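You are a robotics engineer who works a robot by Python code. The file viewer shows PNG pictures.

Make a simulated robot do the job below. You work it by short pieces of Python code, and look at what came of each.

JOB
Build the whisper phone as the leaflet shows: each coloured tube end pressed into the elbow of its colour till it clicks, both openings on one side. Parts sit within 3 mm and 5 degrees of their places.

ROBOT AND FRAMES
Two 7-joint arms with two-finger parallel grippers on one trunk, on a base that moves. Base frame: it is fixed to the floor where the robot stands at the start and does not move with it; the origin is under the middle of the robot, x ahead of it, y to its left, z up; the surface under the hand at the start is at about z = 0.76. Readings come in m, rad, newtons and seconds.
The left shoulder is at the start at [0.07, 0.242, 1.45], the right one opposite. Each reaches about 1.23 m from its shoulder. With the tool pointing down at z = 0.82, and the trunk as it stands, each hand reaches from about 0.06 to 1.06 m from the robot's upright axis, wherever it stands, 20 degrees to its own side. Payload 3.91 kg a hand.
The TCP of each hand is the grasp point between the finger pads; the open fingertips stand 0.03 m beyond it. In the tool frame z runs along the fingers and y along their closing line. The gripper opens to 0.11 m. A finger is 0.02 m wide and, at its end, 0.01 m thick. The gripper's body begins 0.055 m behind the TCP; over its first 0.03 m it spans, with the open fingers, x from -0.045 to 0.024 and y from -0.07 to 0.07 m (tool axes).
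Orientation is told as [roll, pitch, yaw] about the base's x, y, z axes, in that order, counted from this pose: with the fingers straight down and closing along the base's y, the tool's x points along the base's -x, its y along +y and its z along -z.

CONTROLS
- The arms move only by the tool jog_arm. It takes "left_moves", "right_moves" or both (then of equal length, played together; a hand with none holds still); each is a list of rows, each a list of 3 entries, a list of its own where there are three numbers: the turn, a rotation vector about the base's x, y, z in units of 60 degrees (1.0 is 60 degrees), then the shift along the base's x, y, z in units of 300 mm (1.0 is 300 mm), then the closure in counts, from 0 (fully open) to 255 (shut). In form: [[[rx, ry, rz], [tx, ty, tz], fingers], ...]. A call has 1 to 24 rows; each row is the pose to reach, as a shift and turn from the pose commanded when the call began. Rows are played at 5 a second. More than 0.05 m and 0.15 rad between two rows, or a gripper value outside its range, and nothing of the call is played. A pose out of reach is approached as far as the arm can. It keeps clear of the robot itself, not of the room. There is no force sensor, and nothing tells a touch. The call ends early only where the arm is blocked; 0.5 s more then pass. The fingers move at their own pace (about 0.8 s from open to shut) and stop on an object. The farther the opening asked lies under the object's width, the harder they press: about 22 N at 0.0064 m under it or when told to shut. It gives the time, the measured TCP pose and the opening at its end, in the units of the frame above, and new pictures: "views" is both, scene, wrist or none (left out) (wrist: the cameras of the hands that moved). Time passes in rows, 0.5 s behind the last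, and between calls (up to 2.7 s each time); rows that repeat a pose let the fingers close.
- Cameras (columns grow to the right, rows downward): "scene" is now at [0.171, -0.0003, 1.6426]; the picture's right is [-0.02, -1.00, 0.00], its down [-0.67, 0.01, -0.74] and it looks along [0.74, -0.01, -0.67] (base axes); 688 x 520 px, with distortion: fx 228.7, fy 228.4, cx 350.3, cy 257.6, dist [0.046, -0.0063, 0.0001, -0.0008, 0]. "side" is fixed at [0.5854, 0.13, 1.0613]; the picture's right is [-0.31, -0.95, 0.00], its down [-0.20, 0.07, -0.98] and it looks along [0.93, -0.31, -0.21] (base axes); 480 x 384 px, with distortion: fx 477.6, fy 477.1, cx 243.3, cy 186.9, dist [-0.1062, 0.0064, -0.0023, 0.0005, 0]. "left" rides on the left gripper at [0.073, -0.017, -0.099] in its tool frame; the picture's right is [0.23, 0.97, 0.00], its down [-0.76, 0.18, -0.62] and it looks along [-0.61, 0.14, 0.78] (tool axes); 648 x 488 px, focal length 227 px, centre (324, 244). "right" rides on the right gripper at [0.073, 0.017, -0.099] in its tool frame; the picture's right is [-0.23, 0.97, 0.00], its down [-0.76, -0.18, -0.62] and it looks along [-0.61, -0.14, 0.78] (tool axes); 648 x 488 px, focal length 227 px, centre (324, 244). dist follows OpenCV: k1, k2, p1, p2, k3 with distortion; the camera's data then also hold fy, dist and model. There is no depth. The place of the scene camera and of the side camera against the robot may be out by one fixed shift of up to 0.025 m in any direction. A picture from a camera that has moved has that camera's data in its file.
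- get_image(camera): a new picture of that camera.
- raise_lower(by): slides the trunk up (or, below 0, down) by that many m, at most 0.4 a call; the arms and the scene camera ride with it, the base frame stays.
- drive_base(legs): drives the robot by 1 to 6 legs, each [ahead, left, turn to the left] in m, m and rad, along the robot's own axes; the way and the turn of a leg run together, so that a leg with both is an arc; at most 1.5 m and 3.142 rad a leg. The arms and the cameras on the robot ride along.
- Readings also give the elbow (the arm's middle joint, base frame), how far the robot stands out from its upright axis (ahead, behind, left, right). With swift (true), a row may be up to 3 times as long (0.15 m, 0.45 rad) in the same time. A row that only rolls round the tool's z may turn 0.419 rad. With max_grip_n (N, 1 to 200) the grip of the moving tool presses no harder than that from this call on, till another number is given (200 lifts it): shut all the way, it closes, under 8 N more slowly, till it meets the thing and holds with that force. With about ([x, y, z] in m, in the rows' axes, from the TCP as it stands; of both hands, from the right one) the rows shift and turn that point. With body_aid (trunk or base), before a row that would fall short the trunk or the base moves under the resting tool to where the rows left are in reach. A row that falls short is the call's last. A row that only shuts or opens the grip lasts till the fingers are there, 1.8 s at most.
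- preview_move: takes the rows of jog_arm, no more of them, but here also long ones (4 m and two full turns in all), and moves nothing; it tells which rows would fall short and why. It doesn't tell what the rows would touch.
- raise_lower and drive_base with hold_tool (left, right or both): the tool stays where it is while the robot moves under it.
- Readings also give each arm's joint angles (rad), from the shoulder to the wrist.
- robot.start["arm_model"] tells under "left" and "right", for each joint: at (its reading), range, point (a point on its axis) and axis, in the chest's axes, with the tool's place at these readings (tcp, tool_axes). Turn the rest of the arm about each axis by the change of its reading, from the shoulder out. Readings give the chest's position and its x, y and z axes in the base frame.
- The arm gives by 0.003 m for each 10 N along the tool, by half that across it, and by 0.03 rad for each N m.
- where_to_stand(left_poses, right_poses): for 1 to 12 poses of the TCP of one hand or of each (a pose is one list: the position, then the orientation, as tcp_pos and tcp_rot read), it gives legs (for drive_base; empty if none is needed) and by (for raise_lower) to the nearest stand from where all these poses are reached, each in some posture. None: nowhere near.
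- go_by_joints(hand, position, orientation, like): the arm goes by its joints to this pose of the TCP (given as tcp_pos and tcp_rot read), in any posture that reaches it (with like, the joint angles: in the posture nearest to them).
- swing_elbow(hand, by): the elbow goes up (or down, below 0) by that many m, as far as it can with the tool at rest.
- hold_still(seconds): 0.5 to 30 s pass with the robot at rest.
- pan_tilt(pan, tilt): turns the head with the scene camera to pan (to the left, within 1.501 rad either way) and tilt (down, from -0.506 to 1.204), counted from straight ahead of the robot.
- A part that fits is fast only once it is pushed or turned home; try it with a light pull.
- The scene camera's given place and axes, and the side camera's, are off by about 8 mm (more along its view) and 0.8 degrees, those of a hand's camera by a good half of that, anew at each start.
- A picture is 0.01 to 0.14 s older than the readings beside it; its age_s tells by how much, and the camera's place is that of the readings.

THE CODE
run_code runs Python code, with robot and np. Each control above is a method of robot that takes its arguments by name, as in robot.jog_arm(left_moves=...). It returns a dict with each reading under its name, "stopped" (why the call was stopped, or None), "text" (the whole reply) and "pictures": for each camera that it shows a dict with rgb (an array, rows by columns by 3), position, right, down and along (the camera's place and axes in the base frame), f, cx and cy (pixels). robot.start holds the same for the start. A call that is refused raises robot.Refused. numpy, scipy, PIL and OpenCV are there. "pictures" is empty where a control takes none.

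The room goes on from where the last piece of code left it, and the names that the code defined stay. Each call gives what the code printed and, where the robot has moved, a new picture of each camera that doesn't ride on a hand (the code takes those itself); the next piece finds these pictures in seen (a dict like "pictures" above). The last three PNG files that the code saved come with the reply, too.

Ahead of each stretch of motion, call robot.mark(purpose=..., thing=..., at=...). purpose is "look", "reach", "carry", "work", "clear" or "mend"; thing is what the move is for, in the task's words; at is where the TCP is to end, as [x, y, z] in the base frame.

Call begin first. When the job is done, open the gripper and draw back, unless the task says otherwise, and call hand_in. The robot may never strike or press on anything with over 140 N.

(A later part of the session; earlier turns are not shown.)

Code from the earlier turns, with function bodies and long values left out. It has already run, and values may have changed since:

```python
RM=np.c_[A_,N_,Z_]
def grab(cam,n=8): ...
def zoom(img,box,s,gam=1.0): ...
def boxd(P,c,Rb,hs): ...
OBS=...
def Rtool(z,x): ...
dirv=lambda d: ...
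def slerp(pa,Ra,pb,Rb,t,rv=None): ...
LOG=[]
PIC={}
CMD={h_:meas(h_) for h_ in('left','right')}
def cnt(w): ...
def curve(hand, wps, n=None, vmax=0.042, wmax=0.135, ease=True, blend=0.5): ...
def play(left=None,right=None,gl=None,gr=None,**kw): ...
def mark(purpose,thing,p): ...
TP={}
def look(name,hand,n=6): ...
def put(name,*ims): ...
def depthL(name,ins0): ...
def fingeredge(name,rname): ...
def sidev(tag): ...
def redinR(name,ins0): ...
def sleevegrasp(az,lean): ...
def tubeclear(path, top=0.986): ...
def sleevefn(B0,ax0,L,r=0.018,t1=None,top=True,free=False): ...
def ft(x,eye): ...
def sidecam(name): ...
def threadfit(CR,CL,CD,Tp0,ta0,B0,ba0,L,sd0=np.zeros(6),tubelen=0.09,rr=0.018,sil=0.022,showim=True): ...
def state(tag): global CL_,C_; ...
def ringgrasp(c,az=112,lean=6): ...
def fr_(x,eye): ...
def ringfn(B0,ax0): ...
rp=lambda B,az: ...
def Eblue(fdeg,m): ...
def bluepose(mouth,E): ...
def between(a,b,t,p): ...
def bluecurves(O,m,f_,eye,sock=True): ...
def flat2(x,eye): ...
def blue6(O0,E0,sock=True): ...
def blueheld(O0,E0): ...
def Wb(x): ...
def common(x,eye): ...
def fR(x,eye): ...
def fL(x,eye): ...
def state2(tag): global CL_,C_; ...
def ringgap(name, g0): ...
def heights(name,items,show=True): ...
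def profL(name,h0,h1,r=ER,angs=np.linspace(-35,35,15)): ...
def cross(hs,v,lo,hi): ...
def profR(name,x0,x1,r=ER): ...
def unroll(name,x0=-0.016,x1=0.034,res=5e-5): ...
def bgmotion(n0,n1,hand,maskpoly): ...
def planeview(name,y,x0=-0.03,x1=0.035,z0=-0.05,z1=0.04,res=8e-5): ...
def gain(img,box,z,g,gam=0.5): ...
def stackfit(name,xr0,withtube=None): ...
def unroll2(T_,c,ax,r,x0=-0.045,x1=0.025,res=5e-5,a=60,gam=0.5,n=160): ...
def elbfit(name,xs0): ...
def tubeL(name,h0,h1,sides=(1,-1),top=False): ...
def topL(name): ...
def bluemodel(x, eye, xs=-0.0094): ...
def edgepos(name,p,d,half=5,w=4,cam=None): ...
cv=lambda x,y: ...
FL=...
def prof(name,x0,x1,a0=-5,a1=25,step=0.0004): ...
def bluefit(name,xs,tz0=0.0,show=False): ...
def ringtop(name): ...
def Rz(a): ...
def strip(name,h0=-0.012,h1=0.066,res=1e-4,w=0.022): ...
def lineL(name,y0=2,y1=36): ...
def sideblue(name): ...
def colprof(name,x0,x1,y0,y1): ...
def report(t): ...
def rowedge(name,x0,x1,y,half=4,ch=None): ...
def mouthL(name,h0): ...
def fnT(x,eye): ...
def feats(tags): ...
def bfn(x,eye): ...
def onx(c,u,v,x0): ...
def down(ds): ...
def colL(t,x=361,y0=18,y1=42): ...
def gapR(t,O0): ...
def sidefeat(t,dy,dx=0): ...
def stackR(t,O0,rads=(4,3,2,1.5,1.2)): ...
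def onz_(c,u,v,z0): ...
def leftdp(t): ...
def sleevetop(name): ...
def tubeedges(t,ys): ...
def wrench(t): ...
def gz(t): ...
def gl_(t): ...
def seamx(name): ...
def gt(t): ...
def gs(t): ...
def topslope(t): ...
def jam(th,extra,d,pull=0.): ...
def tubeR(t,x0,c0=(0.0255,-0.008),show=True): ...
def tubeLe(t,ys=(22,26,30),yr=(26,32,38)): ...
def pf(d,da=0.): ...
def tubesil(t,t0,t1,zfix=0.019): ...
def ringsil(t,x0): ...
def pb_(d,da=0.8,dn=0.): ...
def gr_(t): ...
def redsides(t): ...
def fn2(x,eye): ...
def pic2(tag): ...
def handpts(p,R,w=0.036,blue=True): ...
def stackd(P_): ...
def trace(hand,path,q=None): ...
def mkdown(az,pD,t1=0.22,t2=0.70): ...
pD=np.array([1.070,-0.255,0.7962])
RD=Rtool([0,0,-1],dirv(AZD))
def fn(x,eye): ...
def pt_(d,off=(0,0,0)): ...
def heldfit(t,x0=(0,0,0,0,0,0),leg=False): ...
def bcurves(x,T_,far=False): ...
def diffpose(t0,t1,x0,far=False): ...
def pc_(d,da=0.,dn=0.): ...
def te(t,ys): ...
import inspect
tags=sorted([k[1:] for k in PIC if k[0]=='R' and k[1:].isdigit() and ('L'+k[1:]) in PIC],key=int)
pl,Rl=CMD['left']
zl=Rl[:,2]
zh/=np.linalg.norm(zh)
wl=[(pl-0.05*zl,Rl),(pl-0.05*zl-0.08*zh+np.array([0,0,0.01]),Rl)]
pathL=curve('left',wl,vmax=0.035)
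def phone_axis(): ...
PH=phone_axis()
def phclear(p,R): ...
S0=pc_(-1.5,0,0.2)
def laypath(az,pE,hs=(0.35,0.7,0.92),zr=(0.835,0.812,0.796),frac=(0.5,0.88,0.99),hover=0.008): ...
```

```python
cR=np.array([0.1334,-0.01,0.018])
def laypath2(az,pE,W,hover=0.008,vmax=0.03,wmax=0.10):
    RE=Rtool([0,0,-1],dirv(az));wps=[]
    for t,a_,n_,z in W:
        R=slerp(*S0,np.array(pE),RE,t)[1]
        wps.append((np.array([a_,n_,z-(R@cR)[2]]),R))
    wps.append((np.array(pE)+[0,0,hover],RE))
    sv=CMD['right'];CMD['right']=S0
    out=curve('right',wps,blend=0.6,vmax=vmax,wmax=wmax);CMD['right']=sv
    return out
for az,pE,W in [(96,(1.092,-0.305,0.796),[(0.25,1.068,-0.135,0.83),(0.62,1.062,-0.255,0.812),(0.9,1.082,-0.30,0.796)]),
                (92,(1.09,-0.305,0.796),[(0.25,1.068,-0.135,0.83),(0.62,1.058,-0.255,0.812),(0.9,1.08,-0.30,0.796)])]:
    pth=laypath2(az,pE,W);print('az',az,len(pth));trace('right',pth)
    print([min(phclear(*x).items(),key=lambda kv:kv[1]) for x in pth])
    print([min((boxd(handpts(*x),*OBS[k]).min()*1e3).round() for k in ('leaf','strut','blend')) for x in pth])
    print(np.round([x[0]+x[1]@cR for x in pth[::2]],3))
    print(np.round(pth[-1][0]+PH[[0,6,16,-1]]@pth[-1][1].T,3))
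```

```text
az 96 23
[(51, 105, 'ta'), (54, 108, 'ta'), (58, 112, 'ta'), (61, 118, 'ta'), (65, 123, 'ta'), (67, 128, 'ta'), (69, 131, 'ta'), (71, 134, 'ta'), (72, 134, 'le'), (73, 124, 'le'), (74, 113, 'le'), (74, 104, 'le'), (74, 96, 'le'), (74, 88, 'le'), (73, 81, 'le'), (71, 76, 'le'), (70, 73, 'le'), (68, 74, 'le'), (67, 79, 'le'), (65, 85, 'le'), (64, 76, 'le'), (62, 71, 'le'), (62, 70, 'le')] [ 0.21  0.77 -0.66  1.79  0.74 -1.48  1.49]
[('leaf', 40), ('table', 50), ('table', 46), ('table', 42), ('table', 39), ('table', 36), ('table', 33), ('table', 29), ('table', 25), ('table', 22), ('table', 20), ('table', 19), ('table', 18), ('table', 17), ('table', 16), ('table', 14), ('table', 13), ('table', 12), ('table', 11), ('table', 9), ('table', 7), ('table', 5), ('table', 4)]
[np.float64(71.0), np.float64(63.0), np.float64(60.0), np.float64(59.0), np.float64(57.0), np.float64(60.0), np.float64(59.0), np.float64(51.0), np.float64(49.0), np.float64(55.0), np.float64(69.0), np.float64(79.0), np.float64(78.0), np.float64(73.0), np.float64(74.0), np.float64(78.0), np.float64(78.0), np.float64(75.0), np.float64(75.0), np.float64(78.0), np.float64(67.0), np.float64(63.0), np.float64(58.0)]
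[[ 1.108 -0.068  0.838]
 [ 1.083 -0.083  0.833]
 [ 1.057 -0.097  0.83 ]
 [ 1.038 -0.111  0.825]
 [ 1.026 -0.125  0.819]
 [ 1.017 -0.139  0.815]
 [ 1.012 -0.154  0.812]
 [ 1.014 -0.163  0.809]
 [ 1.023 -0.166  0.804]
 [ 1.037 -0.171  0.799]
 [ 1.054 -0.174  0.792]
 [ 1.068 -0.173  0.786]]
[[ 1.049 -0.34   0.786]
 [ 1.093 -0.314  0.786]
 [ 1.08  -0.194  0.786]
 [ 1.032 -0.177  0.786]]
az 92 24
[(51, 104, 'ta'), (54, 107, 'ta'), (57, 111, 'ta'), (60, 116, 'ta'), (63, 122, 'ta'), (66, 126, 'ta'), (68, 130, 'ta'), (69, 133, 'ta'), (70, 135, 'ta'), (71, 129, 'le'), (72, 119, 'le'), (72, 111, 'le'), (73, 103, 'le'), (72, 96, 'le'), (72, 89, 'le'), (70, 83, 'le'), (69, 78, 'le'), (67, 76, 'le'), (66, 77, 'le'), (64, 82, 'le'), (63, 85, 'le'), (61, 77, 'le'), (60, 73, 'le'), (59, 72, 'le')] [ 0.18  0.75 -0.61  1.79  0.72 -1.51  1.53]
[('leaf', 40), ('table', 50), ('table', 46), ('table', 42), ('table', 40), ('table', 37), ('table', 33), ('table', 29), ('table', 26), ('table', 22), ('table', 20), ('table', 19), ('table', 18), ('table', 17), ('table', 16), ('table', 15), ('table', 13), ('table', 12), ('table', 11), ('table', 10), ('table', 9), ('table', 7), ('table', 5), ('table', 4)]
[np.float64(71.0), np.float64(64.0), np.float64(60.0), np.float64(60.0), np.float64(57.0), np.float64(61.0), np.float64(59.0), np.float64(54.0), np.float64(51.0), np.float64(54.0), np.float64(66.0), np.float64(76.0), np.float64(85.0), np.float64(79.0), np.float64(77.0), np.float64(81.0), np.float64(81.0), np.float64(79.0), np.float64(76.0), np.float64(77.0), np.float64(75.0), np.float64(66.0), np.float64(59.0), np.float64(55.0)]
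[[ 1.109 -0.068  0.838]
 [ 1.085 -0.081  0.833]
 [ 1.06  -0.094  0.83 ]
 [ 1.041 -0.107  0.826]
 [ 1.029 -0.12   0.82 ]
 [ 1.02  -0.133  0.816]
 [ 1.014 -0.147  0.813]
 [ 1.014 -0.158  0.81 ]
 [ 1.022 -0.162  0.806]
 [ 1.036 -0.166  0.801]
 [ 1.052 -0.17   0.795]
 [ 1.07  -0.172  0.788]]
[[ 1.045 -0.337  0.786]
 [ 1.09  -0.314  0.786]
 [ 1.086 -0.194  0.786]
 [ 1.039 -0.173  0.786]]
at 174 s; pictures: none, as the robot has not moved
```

```python
mark('clear','red elbow: let go and draw the left hand back',pathL[-1][0])
Lh=CMD['left']
pathL=curve('left',wl,vmax=0.03)
left=[Lh]*6+pathL
right=[pc_(-5,0,0.2),pc_(-2.5,0,0.2)]+[S0]*(len(left)-2)
gl=[255,255,255]+[cnt(0.062)]*(len(left)-3)
r=play(left=left,right=right,gl=gl)
C_=look('R96','right');CL_=grab('left',6);PIC['L96x']=CL_;PIC['D96']=grab('side',6)
put('o.png',zoom(C_['f32'],(200,20,420,300),3,0.55),zoom(CL_['f32'],(250,40,450,330),3,0.55),zoom(PIC['D96']['f32'],(0,80,100,320),4,0.6))
print(sleevetop('R96'),seamx('R96'),ringtop('R96')-seamx('R96'))
```

```text
t 176.8 stopped: None stand [ 0.782  0.315 -0.597  1.45 ]
  left [1.0885 0.0745 0.8441] err [-3.8 -2.7  0.9] [0.26 0.09 0.01] w 0.0622 q [ 0.026  0.552 -1.22   1.674 -2.553 -1.037 -0.41 ] sw 38 clr 0.127 table
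  right [ 1.098  -0.0615  0.9722] err [ 0.7 -0.6 -1.7] [-0.04  0.03  0.07] w 0.0351 q [-0.387  0.681 -0.431  2.194 -0.719  0.101  1.121] sw 50 clr 0.107 table
["left joints allow a turn about the tool's z of: [2.793, -3.665]", "right joints allow a turn about the tool's z of: [3.84, -4.712]"]
22.0 -9.250000000000028 15.250000000000028
at 177 s; pictures: scene, side, o.png
```

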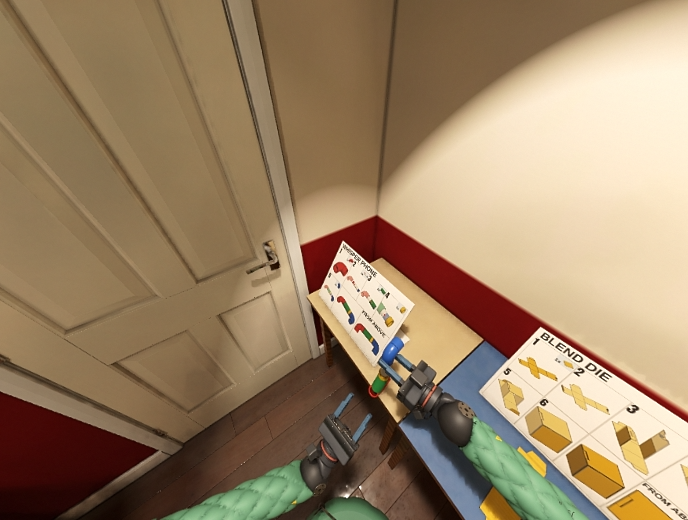

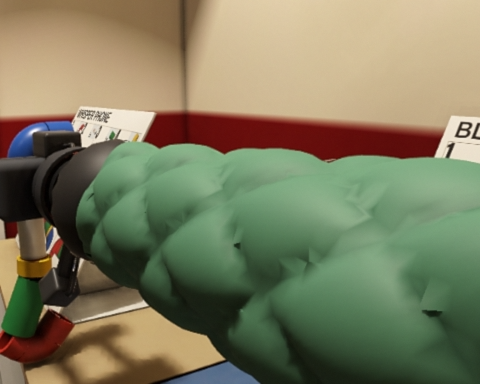

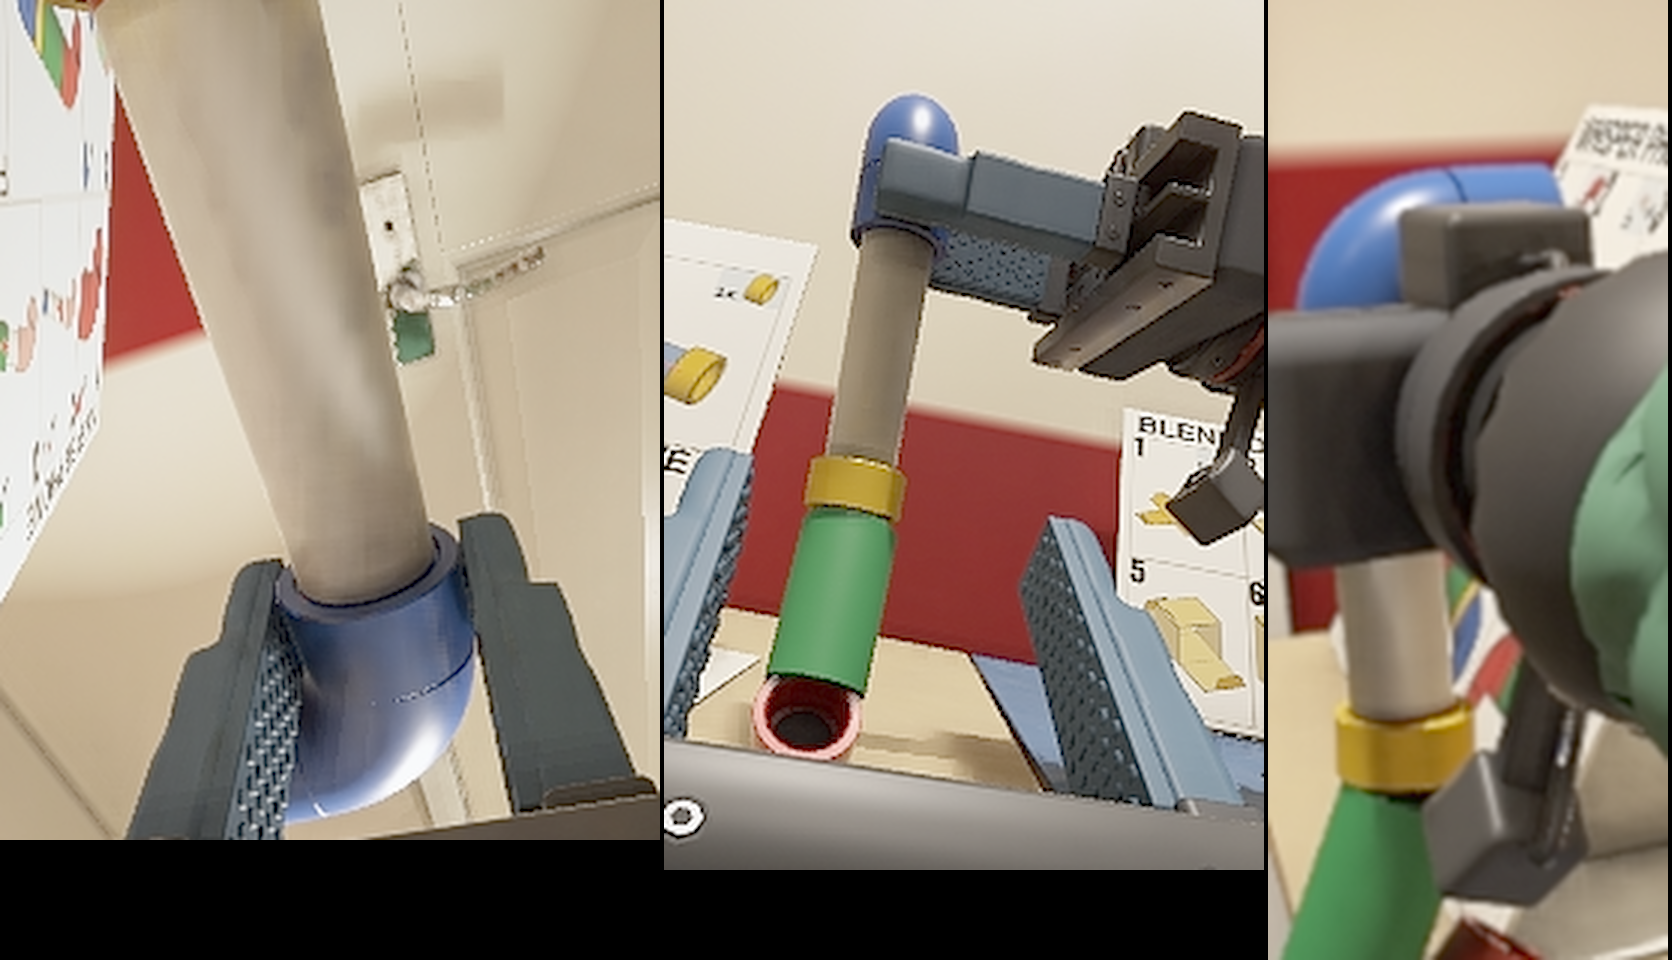

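```python
PIC['S96']=grab('scene',6)
put('o.png',zoom(PIC['D96']['f32'],(0,200,140,384),5,0.7),zoom(PIC['S96']['f32'],(345,330,425,420),9,0.7))
put('o2.png',zoom(PIC['L96x']['f32'],(200,150,450,330),5,0.7))
put('o3.png',zoom(PIC['R96']['f32'],(0,0,648,488),2,0.7))
```

```text
at 177 s; pictures: o.png, o2.png, o3.png
```

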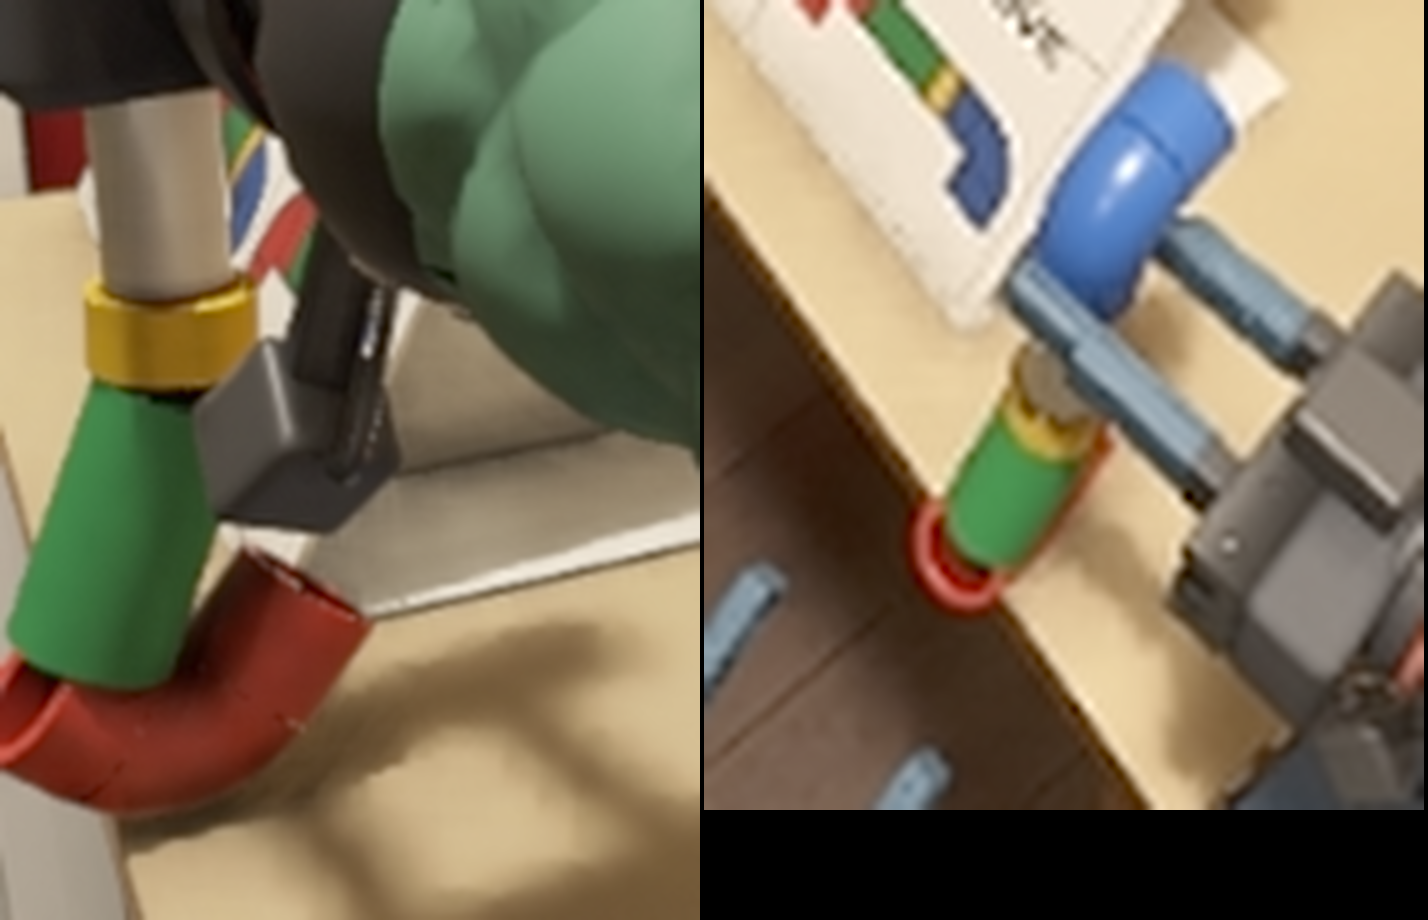

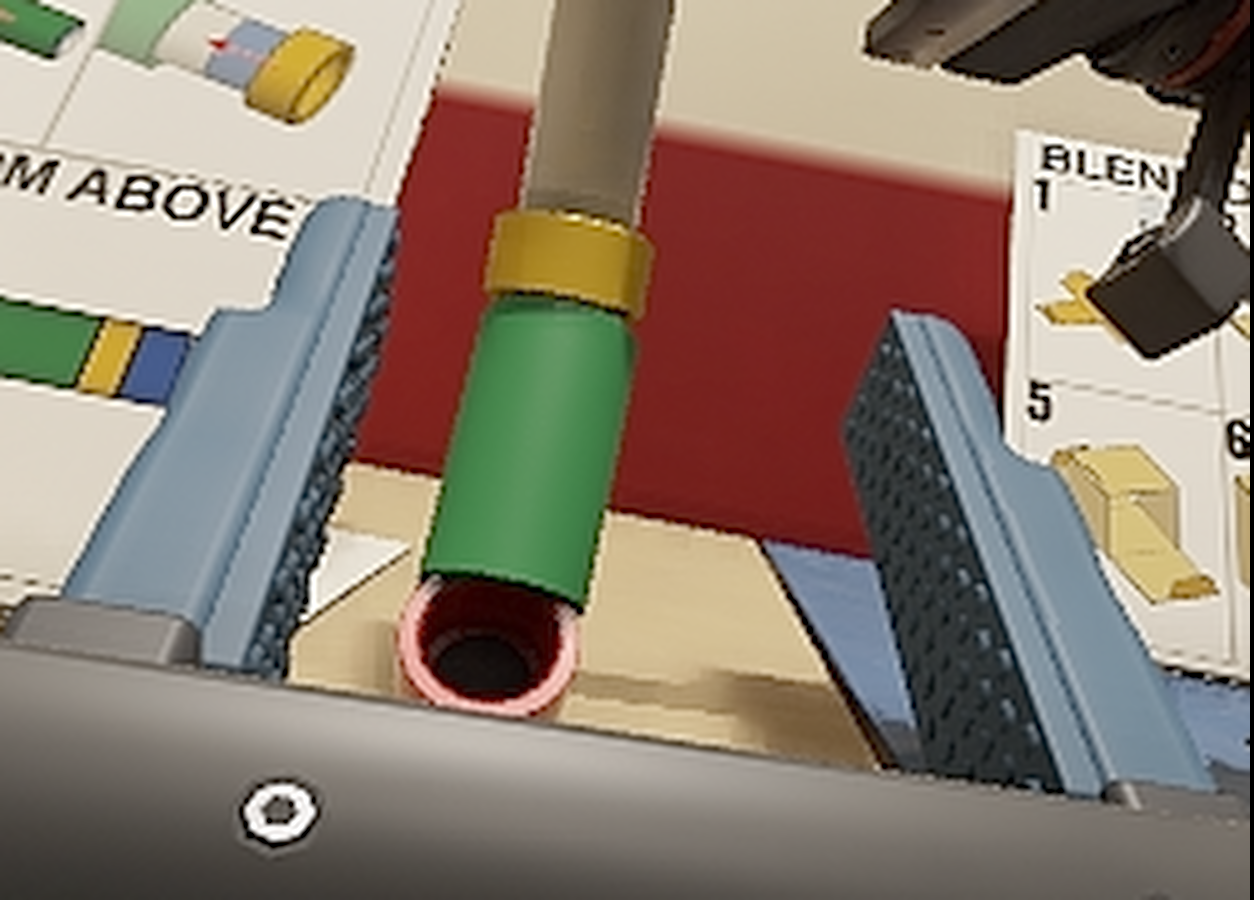

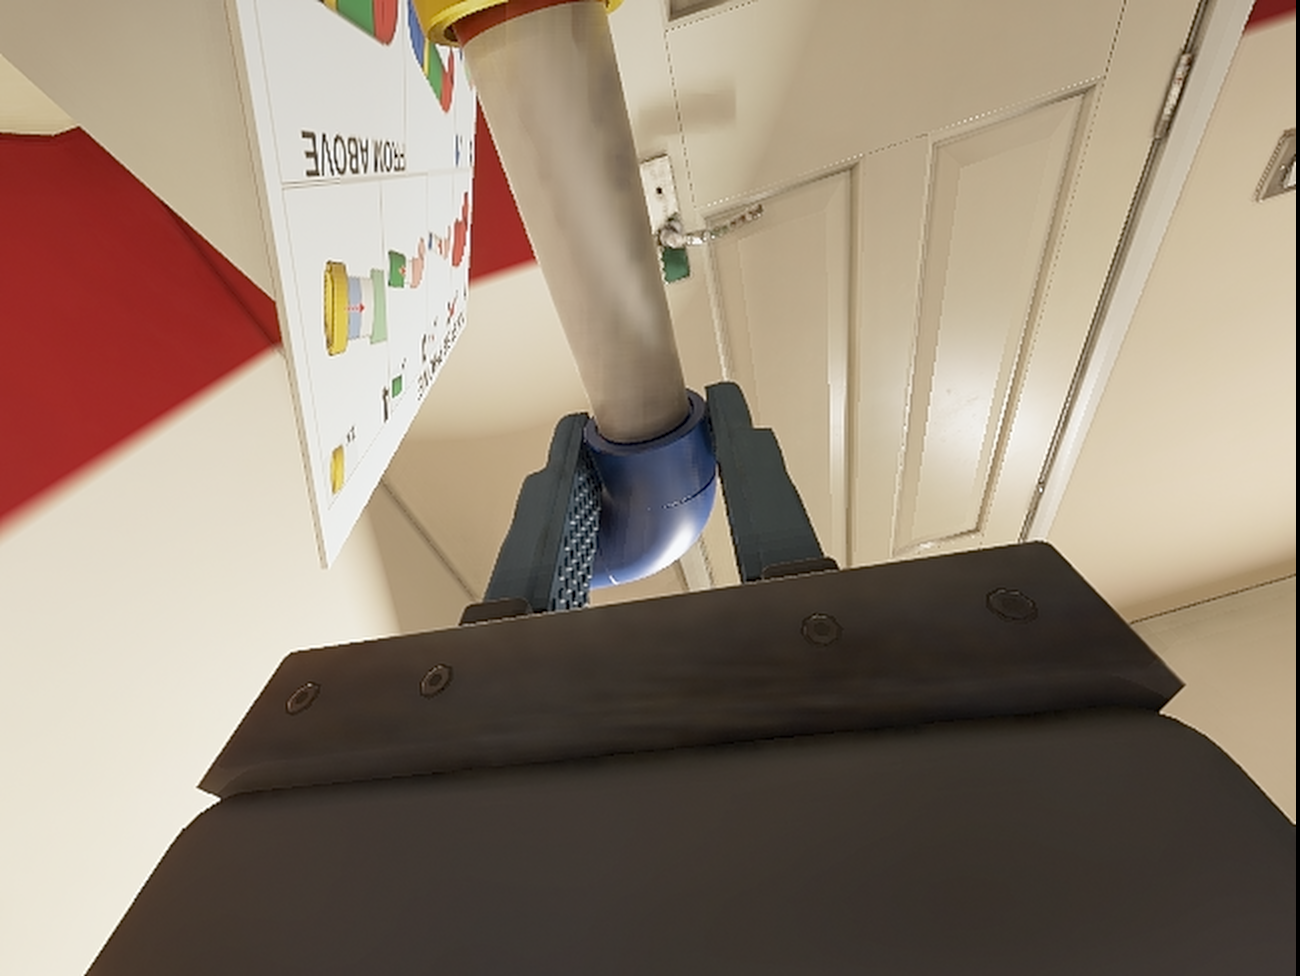

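```python
print(len(LOG))
for i,r_ in enumerate(LOG):
    try:
        pl_=np.array(r_['left_tcp_pos'])@RM;pr_=np.array(r_['right_tcp_pos'])@RM
        print(i,r_['clock'],np.round(pl_,4),r_['left_width'],np.round(pr_,4),r_['right_width'],r_['stopped'] or '')
    except Exception as e: print(i,e)
print([k for k in PIC])
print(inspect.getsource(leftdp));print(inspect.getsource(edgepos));print(FL)
```

```text
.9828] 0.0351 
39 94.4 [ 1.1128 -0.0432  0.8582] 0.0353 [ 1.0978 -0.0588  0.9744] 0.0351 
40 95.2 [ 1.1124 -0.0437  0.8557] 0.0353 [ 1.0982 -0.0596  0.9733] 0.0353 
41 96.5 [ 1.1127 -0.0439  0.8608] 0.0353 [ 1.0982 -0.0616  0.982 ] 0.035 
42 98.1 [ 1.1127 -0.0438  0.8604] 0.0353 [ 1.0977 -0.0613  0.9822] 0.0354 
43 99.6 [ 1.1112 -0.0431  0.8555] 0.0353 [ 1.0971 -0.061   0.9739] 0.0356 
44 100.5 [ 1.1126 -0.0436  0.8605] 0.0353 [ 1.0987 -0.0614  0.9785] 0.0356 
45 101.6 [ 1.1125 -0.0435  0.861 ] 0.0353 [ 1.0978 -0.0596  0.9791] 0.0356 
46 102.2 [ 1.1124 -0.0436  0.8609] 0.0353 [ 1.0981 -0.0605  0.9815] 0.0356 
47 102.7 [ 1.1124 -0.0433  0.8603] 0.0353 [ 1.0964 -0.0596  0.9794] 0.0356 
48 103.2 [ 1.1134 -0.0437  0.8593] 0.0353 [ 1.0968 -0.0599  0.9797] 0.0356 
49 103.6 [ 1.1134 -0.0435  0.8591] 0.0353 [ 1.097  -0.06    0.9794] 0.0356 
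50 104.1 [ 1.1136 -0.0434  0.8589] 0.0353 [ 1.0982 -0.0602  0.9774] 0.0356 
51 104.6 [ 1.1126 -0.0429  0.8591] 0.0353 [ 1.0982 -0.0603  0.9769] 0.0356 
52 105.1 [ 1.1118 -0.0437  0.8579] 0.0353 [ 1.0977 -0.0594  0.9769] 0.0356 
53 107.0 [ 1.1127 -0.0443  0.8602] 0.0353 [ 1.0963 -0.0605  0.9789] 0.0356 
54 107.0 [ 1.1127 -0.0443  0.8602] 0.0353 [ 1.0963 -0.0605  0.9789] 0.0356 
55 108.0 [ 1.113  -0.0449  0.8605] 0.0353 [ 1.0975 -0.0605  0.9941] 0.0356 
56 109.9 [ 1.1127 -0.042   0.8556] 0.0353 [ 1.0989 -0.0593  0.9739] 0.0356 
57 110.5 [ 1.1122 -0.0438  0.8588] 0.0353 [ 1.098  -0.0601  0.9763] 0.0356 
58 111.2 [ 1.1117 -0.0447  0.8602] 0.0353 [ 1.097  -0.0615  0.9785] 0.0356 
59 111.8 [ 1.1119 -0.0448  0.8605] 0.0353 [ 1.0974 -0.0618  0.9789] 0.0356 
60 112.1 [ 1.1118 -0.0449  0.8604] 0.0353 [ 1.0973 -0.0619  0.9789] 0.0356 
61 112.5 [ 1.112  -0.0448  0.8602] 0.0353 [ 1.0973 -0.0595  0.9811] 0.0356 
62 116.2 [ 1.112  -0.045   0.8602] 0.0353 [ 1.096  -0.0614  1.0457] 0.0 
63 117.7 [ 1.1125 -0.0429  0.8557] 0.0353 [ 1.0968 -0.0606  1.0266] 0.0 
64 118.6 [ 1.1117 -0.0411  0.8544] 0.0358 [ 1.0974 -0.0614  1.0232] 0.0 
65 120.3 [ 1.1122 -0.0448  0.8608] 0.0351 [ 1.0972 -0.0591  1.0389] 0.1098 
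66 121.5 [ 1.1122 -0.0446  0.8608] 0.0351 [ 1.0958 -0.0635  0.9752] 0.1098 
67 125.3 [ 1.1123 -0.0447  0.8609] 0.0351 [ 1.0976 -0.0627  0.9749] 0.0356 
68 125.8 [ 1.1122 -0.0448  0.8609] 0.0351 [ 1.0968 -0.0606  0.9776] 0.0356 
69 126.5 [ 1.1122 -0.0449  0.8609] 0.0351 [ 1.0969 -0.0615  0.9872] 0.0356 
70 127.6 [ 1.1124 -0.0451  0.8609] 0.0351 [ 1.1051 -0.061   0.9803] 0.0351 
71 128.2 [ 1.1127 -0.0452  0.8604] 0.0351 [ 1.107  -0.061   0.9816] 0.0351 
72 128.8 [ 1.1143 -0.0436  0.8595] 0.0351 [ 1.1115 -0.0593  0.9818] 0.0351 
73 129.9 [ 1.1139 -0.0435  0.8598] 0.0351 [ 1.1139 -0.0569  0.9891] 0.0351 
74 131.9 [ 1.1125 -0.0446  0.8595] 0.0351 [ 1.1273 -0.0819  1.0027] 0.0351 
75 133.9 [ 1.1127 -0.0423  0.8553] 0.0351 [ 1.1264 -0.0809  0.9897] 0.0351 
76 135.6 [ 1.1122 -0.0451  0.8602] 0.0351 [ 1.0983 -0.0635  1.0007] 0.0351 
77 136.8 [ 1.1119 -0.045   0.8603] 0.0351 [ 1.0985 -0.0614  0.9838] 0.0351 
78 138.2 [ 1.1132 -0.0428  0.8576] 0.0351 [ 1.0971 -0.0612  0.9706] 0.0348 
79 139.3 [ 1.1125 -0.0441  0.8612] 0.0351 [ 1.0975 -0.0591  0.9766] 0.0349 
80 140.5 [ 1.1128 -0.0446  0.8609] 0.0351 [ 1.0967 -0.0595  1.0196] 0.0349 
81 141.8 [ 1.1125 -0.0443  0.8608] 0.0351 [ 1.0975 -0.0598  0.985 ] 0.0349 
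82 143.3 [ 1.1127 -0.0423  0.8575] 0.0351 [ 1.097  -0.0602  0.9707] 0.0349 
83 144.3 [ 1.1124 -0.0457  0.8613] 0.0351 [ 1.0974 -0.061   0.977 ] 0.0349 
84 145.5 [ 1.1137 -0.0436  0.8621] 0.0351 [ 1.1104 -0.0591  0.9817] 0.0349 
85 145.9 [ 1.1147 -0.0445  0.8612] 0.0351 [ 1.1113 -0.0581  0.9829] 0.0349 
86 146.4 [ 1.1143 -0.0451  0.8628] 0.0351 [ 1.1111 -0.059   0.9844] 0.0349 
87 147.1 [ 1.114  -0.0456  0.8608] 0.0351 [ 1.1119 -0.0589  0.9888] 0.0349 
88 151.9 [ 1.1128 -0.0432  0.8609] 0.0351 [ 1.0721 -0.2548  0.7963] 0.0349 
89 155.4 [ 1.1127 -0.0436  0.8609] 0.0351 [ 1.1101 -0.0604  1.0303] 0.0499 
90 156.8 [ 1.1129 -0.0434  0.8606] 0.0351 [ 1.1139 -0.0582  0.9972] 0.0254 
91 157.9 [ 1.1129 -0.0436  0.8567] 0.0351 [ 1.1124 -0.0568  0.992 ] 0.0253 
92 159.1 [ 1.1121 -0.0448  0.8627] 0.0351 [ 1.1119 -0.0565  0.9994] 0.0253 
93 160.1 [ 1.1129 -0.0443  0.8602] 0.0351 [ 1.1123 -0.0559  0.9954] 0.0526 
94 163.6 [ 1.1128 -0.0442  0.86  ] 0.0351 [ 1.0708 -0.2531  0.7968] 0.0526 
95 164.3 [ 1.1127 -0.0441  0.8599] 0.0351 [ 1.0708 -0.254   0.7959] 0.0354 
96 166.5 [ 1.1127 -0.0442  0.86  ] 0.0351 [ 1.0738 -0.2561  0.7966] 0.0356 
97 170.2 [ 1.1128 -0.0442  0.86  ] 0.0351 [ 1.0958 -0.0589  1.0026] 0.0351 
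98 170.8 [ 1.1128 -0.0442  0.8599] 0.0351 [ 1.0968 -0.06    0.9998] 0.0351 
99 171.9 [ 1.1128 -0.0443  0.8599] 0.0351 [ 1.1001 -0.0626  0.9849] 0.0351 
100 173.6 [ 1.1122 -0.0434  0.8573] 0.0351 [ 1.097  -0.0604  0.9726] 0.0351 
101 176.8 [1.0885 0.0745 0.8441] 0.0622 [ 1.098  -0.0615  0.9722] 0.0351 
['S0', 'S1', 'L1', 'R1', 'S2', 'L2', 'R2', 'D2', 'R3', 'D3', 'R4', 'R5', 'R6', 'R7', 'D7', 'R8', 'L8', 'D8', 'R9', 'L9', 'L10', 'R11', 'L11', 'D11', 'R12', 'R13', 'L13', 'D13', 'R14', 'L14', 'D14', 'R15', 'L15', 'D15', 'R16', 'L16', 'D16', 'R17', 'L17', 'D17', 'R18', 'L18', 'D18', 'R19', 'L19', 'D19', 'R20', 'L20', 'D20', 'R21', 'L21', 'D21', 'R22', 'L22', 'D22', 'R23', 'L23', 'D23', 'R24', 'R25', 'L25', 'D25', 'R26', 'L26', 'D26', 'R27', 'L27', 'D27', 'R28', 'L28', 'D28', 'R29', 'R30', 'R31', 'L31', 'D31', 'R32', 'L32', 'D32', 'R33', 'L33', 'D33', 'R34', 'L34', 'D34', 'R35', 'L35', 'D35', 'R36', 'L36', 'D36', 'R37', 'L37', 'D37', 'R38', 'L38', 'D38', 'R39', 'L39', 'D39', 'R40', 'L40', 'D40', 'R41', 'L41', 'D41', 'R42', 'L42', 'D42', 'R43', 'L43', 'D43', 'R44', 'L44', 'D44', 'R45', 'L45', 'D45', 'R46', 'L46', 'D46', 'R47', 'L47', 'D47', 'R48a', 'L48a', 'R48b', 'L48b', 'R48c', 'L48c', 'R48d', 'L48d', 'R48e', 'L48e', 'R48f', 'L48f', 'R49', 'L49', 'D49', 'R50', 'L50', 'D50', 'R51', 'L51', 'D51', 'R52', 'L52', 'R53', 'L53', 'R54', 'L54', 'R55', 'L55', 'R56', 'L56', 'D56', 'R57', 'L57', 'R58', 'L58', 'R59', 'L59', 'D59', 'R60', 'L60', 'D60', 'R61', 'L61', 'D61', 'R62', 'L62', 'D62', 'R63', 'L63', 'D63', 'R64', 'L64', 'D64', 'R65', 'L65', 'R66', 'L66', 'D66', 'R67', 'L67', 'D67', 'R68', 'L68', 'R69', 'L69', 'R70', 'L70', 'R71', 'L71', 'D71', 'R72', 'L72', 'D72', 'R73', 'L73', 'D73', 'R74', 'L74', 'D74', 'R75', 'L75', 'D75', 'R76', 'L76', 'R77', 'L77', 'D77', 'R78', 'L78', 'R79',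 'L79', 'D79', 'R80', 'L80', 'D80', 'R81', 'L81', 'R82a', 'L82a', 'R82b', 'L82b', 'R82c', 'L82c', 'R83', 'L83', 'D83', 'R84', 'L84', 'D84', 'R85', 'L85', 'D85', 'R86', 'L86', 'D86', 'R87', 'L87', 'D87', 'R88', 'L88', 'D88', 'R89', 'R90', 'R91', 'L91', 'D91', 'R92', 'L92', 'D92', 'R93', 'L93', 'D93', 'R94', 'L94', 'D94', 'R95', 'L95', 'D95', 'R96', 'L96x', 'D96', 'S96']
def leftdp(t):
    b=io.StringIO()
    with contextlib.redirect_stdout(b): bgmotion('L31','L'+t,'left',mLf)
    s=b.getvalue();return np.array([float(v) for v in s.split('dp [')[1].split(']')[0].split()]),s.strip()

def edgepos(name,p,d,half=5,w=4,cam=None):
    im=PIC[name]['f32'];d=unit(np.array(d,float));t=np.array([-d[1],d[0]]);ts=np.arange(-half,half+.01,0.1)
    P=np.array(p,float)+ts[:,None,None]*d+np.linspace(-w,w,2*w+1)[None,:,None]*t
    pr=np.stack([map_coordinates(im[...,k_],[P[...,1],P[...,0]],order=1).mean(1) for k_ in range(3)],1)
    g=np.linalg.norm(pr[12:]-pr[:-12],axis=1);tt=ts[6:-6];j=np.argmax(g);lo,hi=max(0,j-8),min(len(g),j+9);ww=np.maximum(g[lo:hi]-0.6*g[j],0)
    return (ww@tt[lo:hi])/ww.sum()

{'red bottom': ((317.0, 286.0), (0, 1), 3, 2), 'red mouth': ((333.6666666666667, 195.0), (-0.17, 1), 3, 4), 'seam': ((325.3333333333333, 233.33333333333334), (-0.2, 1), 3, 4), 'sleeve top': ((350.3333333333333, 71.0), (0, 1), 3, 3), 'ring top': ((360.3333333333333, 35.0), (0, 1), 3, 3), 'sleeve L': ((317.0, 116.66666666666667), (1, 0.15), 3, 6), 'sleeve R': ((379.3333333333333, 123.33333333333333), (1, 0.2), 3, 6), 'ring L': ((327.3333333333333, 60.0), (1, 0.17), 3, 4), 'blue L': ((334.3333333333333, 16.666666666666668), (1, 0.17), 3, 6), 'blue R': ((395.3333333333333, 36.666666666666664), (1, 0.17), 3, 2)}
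at 177 s; pictures: none, as the robot has not moved
```

```python
for i,r_ in enumerate(LOG[:40]):
    try:
        pl_=np.array(r_['left_tcp_pos'])@RM;pr_=np.array(r_['right_tcp_pos'])@RM
        print(i,r_['clock'],np.round(pl_,4),r_['left_width'],np.round(pr_,4),r_['right_width'],r_['stopped'] or '')
    except Exception as e: print(i,e)
for k in PIC:
    if k[0]=='L' and k!='L96x' and k not in('L1','L2','L8','L9','L10'):
        try:
            F,Mr,Mb=wrench(k[1:]);tp=TP.get('R'+k[1:])
            print(k,np.round(F,1),np.round(Mr,2),np.round(tp[0],4) if tp is not None else None)
        except Exception as e: print(k,e)
```

```text
.3 [ 1.094  -0.0396  0.8879] 0.0353 [ 1.0603 -0.0777  0.9029] 0.0351 
11 39.2 [ 1.1136 -0.0438  0.8604] 0.0353 [ 1.0736 -0.4522  0.8463] 0.0581 
12 40.2 [ 1.1137 -0.0435  0.86  ] 0.0353 [ 1.0734 -0.4531  0.8471] 0.0262 
13 43.8 [ 1.1136 -0.0436  0.86  ] 0.0353 [ 1.1158 -0.0573  0.9826] 0.0262 
14 45.3 [ 1.113  -0.0431  0.8607] 0.0353 [ 1.1167 -0.0541  0.9631] 0.0262 
15 46.8 [ 1.1133 -0.0424  0.8572] 0.0353 [ 1.1158 -0.0552  0.9502] 0.0262 
16 47.5 [ 1.1129 -0.0424  0.8554] 0.0353 [ 1.1148 -0.0557  0.9482] 0.0262 
17 48.7 [ 1.1138 -0.0444  0.862 ] 0.0353 [ 1.1148 -0.0567  0.9559] 0.0262 
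18 51.7 [ 1.1132 -0.0453  0.8609] 0.0353 [ 1.0656 -0.1529  0.8163] 0.0582 
19 52.7 [ 1.1131 -0.0452  0.8609] 0.0353 [ 1.0655 -0.1525  0.8168] 0.0353 
20 55.4 [ 1.1127 -0.0456  0.8611] 0.0353 [ 1.1118 -0.0587  1.0489] 0.0353 
21 56.7 [ 1.1132 -0.0453  0.8609] 0.0353 [ 1.1106 -0.058   1.0316] 0.0353 
22 59.0 [ 1.1131 -0.0447  0.8592] 0.0353 [ 1.1121 -0.0577  0.9403] 0.0353 
23 63.7 [ 1.1123 -0.0445  0.8597] 0.0353 [ 1.374  -0.4288  0.8326] 0.0581 
24 66.3 [ 1.1126 -0.0445  0.8595] 0.0353 [ 1.3766 -0.4349  0.7913] 0.0342 
25 70.7 [ 1.1123 -0.0446  0.8597] 0.0353 [ 1.1105 -0.0559  1.023 ] 0.0342 
26 72.1 [ 1.1125 -0.0446  0.8596] 0.0353 [ 1.1151 -0.055   1.0104] 0.0342 
27 73.6 [ 1.1127 -0.0451  0.8598] 0.0353 [ 1.1143 -0.0572  0.9792] 0.0342 
28 77.5 [ 1.113  -0.0442  0.8601] 0.0353 [ 1.0858 -0.2929  0.8449] 0.0563 
29 78.8 [ 1.1132 -0.0444  0.8599] 0.0353 [ 1.0887 -0.2913  0.7958] 0.0563 
30 79.8 [ 1.1132 -0.0444  0.86  ] 0.0353 [ 1.0881 -0.2925  0.7942] 0.0352 
31 83.9 [ 1.1132 -0.0444  0.86  ] 0.0353 [ 1.0947 -0.0583  1.0036] 0.0349 
32 85.2 [ 1.1131 -0.0443  0.86  ] 0.0353 [ 1.0967 -0.061   0.9883] 0.0349 
33 87.0 [ 1.1125 -0.0425  0.8566] 0.0353 [ 1.0973 -0.0604  0.9716] 0.0349 
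34 88.0 [ 1.1122 -0.0452  0.8614] 0.0353 [ 1.0979 -0.0609  0.9791] 0.0349 
35 89.9 [ 1.1129 -0.0429  0.8556] 0.0353 [ 1.0969 -0.0601  0.9701] 0.0352 
36 91.1 [ 1.1127 -0.0443  0.8607] 0.0353 [ 1.0986 -0.0617  0.9782] 0.0349 
37 92.2 [ 1.112  -0.0435  0.8597] 0.0353 [ 1.0964 -0.0618  0.9785] 0.045 
38 93.3 [ 1.1121 -0.0455  0.8604] 0.0353 [ 1.0987 -0.0596  0.9828] 0.0351 
39 94.4 [ 1.1128 -0.0432  0.8582] 0.0353 [ 1.0978 -0.0588  0.9744] 0.0351 
L11 [-0.8 -0.5  2.3] [ 0.02 -0.    0.01] [ 1.0738 -0.4521  0.8466]
L13 [ 0.  -0.3  0.1] [-0.01  0.01 -0.01] [ 1.1154 -0.0578  0.9832]
L14 [ 4.5  3.7 -1.9] [-0.04 -0.01 -0.01] [ 1.116  -0.0545  0.963 ]
L15 [  4.    2.  -14.3] [-0.09  0.09 -0.02] [ 1.1161 -0.0552  0.9498]
L16 [  2.4   0.4 -22.6] [-0.1   0.06  0.  ] [ 1.1146 -0.0557  0.9487]
L17 [ 2.7  3.2 12.1] [0.04 0.17 0.  ] [ 1.1159 -0.0569  0.9559]
L18 [-0.4 -0.4 -0. ] [-0.01  0.    0.01] [ 1.065  -0.1533  0.8162]
L19 [-0.1 -0.1 -0.2] [-0.01 -0.    0.  ] [ 1.0649 -0.1525  0.8165]
L20 [-2.6 -1.5  0.6] [-0.01  0.03  0.03] [ 1.112  -0.0581  1.0495]
L21 [ 1.3 -0.5 -0.4] [-0.02  0.03 -0.02] [ 1.1112 -0.058   1.0314]
L22 [ 1.8 -0.7 -4.8] [-0.02  0.06 -0.02] [ 1.1123 -0.0579  0.941 ]
L23 [-1.1 -0.1  0.1] [-0.01  0.02  0.01] [ 1.3732 -0.4289  0.8326]
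L25 [-2.3 -1.1 -0.2] [-0.01  0.02  0.03] [ 1.1101 -0.0561  1.0226]
L26 [-0.8 -0.6 -0.1] [-0.02  0.01  0.01] [ 1.1147 -0.0556  1.0108]
L27 [-0.4 -1.5 -6. ] [0.03 0.03 0.  ] [ 1.1146 -0.0576  0.9791]
L28 [-1.4  0.6  0.8] [0.02 0.02 0.02] [ 1.0852 -0.2928  0.8445]
L31 [0. 0. 0.] [ 0. -0.  0.] [ 1.0953 -0.0583  1.0038]
L32 [ 0.3 -0.1 -0.4] [ 0.01 -0.01 -0.01] [ 1.0971 -0.0606  0.9889]
L33 [  0.4  -1.2 -19.5] [ 0.04 -0.    0.04] [ 1.0977 -0.0605  0.9723]
L34 [-1.2 -1.2  2.5] [-0.01 -0.01  0.  ] [ 1.0977 -0.0611  0.9803]
L35 [-1.2 -1.1  2.6] [-0.01 -0.01  0.  ] [ 1.0977 -0.0611  0.9803]
L36 [  0.9  -1.7 -26.4] [ 0.04  0.03 -0.01] [ 1.0973 -0.0604  0.9703]
L37 [-0.3 -0.6  2.8] [-0.01 -0.   -0.01] [ 1.0986 -0.0617  0.9787]
L38 [ 0.6 -0.3 -1.2] [-0.01 -0.02 -0.01] [ 1.0967 -0.0611  0.9792]
L39 [-0.4 -3.2  1.1] [-0.03  0.    0.01] [ 1.0983 -0.0599  0.9825]
L40 [  1.1  -1.2 -13.3] [-0.11 -0.02 -0.01] [ 1.0979 -0.0589  0.9753]
L41 [ -0.8  -1.1 -24. ] [-0.08 -0.04  0.01] [ 1.0979 -0.0595  0.9731]
L42 [-0.4 -0.2  1.8] [ 0.   -0.    0.01] [ 1.0981 -0.0616  0.9819]
L43 [ 1.  -0.6 -0.9] [ 0.03 -0.02 -0.02] [ 1.0979 -0.0613  0.9821]
L44 [  0.1   0.1 -19.4] [ 0.07 -0.02  0.01] [ 1.0976 -0.0608  0.9744]
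L45 [-0.8 -0.2 -1.3] [0.08 0.04 0.02] [ 1.0984 -0.0615  0.9784]
L46 [-1.8  0.9  2. ] [-0.    0.01  0.01] [ 1.0978 -0.06    0.9798]
L47 [-2.5  0.6  1.4] [0.   0.03 0.03] [ 1.0979 -0.0605  0.9814]
L48a [-1.8  0.4 -2.1] [-0.01  0.01 -0.  ] [ 1.0965 -0.0598  0.9794]
L48b [-0.5  0.3 -4.3] [-0.   -0.01 -0.  ] [ 1.0969 -0.06    0.9793]
L48c [ 0.1  0.7 -5.2] [-0.01 -0.02 -0.01] [ 1.0975 -0.0598  0.9791]
L48d [ 1.2  0.7 -5.9] [ 0.06 -0.01  0.  ] [ 1.0983 -0.0598  0.9774]
L48e [ 1.   0.3 -8.5] [0.05 0.   0.  ] [ 1.0982 -0.0599  0.9769]
L48f [ -0.6  -0.5 -11.8] [ 0.07 -0.01  0.03] [ 1.0977 -0.0605  0.9762]
L49 [ -0.5  -0.5 -11.8] [ 0.07 -0.01  0.03] [ 1.0977 -0.0605  0.9762]
L50 [-1.5  1.  -1.7] [-0.01 -0.   -0.01] [ 1.0965 -0.0604  0.9799]
L51 [-1.1 -0.6 -0.2] [-0.02 -0.01  0.01] [ 1.0972 -0.0605  0.994 ]
L52 [ -0.1   1.  -20.6] [0.04 0.05 0.04] [ 1.0987 -0.0593  0.974 ]
L53 [-0.9  0.6 -8.5] [ 0.08  0.02 -0.  ] [ 1.0977 -0.06    0.9769]
L54 [-1.9  1.3  0. ] [ 0.03 -0.01 -0.02] [ 1.0971 -0.0605  0.9784]
L55 [-1.8  1.8  2.1] [0.04 0.01 0.02] [ 1.0974 -0.0608  0.9789]
L56 [-1.7  1.8  1.9] [0.04 0.01 0.01] [ 1.0974 -0.0608  0.9789]
L57 [-1.7  0.8  1.3] [0.   0.01 0.01] [ 1.0973 -0.0608  0.9789]
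L58 [-0.8  1.6  0.6] [0.03 0.01 0.01] [ 1.0968 -0.0598  0.9808]
L59 [ 0.  -0.1 -0.5] [-0.   -0.01 -0.01] [ 1.0967 -0.0614  1.0455]
L60 [  0.5   1.1 -20.8] [ 0.07  0.13 -0.02] [ 1.0965 -0.0602  1.0263]
L61 [ -1.2   2.9 -29.6] [ 0.04  0.09 -0.01] [ 1.0968 -0.0612  1.0233]
L62 [ 0.5 -0.4 -0.7] [-0.01 -0.01 -0.01] [ 1.0974 -0.059   1.0391]
L63 [ 0.1  0.6 -0.1] [ 0.01 -0.01 -0.  ] [ 1.0962 -0.0628  0.9756]
L64 [-0.1  0.3  0.3] [ 0.01 -0.01  0.01] [ 1.0973 -0.0628  0.9748]
L65 [-0.2 -0.5 -0. ] [-0.01 -0.    0.  ] [ 1.0967 -0.0615  0.9773]
L66 [-0.4 -0.5 -0.1] [-0.01 -0.    0.01] [ 1.0967 -0.0608  0.9871]
L67 [ 1.8 -2.  -0.7] [-0.04  0.07 -0.02] [ 1.1053 -0.0607  0.9816]
L68 [ 3.  -2.6 -3.3] [-0.09  0.18  0.01] [ 1.1076 -0.0608  0.9816]
L69 [ 7.2  0.5 -0.7] [-0.13  0.28  0.  ] [ 1.1115 -0.0587  0.982 ]
L70 [5.  1.3 1.5] [-0.12  0.34 -0.  ] [ 1.1134 -0.0572  0.9892]
L71 [-0.4 -0.7 -0.4] [-0.01  0.01  0.  ] [ 1.1273 -0.0821  1.0027]
L72 [  0.    0.1 -24.1] [ 0.02 -0.01  0.02] [ 1.127  -0.0808  0.9895]
L73 [ 1.3  0.1 -0.4] [-0.01 -0.03 -0.01] [ 1.098  -0.0626  1.0007]
L74 [-0.4  0.  -0. ] [0.01 0.01 0.  ] [ 1.0987 -0.0614  0.984 ]
L75 [  0.8   0.2 -16.3] [-0.04  0.01  0.  ] [ 1.0974 -0.0607  0.9711]
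L76 [-1.8  1.3  2.3] [-0.01  0.02  0.01] [ 1.0972 -0.0591  0.9768]
L77 [-0.1 -0.8 -0.3] [-0.02 -0.01  0.  ] [ 1.0976 -0.0603  1.0198]
L78 [-2.5  0.1 -0.3] [-0.02  0.01  0.02] [ 1.0972 -0.06    0.9852]
L79 [  1.8   0.7 -17.4] [-0.07  0.03  0.  ] [ 1.0973 -0.06    0.9708]
L80 [-0.6  0.4  2.3] [0.   0.01 0.  ] [ 1.0975 -0.0608  0.9771]
L81 [ 3.6 -1.   2.8] [-0.12  0.42 -0.  ] [ 1.1109 -0.0586  0.9821]
L82a [5.3 2.  7.5] [-0.04  0.37 -0.  ] [ 1.1112 -0.0577  0.9829]
L82b [ 6.3  1.8 10.8] [-0.05  0.34  0.  ] [ 1.1118 -0.0592  0.9838]
L82c [4.  0.1 0. ] [-0.05  0.29 -0.01] [ 1.1121 -0.0588  0.9884]
L83 [-1.1  0.5  0. ] [0.01 0.01 0.02] [ 1.0718 -0.2552  0.7963]
L84 [-1.9 -1.3 -0.7] [-0.02  0.02  0.03] [ 1.1098 -0.0606  1.0307]
L85 [ 0.3 -0.6 -2.1] [-0.02 -0.01 -0.01] [ 1.1127 -0.0578  0.9974]
L86 [ -1.6  -1.7 -21.8] [-0.02 -0.04  0.01] [ 1.1122 -0.0567  0.9925]
L87 [-3.8  1.6 12.6] [-0.02 -0.11  0.05] [ 1.1115 -0.0564  0.9996]
L88 [ 0.5 -0.4 -0.5] [-0.01 -0.01 -0.01] [ 1.0705 -0.253   0.7966]
L91 [-0.5  0.8  0.8] [0.02 0.01 0.01] [ 1.0965 -0.059   1.0024]
L92 [ 0.7 -0.2 -0.9] [-0.01 -0.01 -0.01] [ 1.0966 -0.0606  0.9991]
L93 [ 1.  -1.1 -1.4] [-0.02 -0.01 -0.02] [ 1.1006 -0.0621  0.9844]
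L94 [ 1.  -1.1 -1.4] [-0.02 -0.01 -0.02] [ 1.1006 -0.0621  0.9844]
L95 [  0.3   1.1 -13.6] [-0.05  0.03 -0.  ] [ 1.0973 -0.0606  0.9724]
at 177 s; pictures: none, as the robot has not moved
```

```python
put('o.png',*[zoom(PIC[k]['f32'],(290,0,420,240),3,0.55) for k in ('L13','L14','L16','L17','L18')])
put('o2.png',*[zoom(PIC[k]['f32'],(310,0,410,110),4,0.55) for k in ('L84','L86','L87','L88','L95')])
put('o3.png',*[zoom(PIC[k]['f32'],(170,0,340,90),4,0.55) for k in ('R95','R96')])
```

```text
at 177 s; pictures: o.png, o3.png
```

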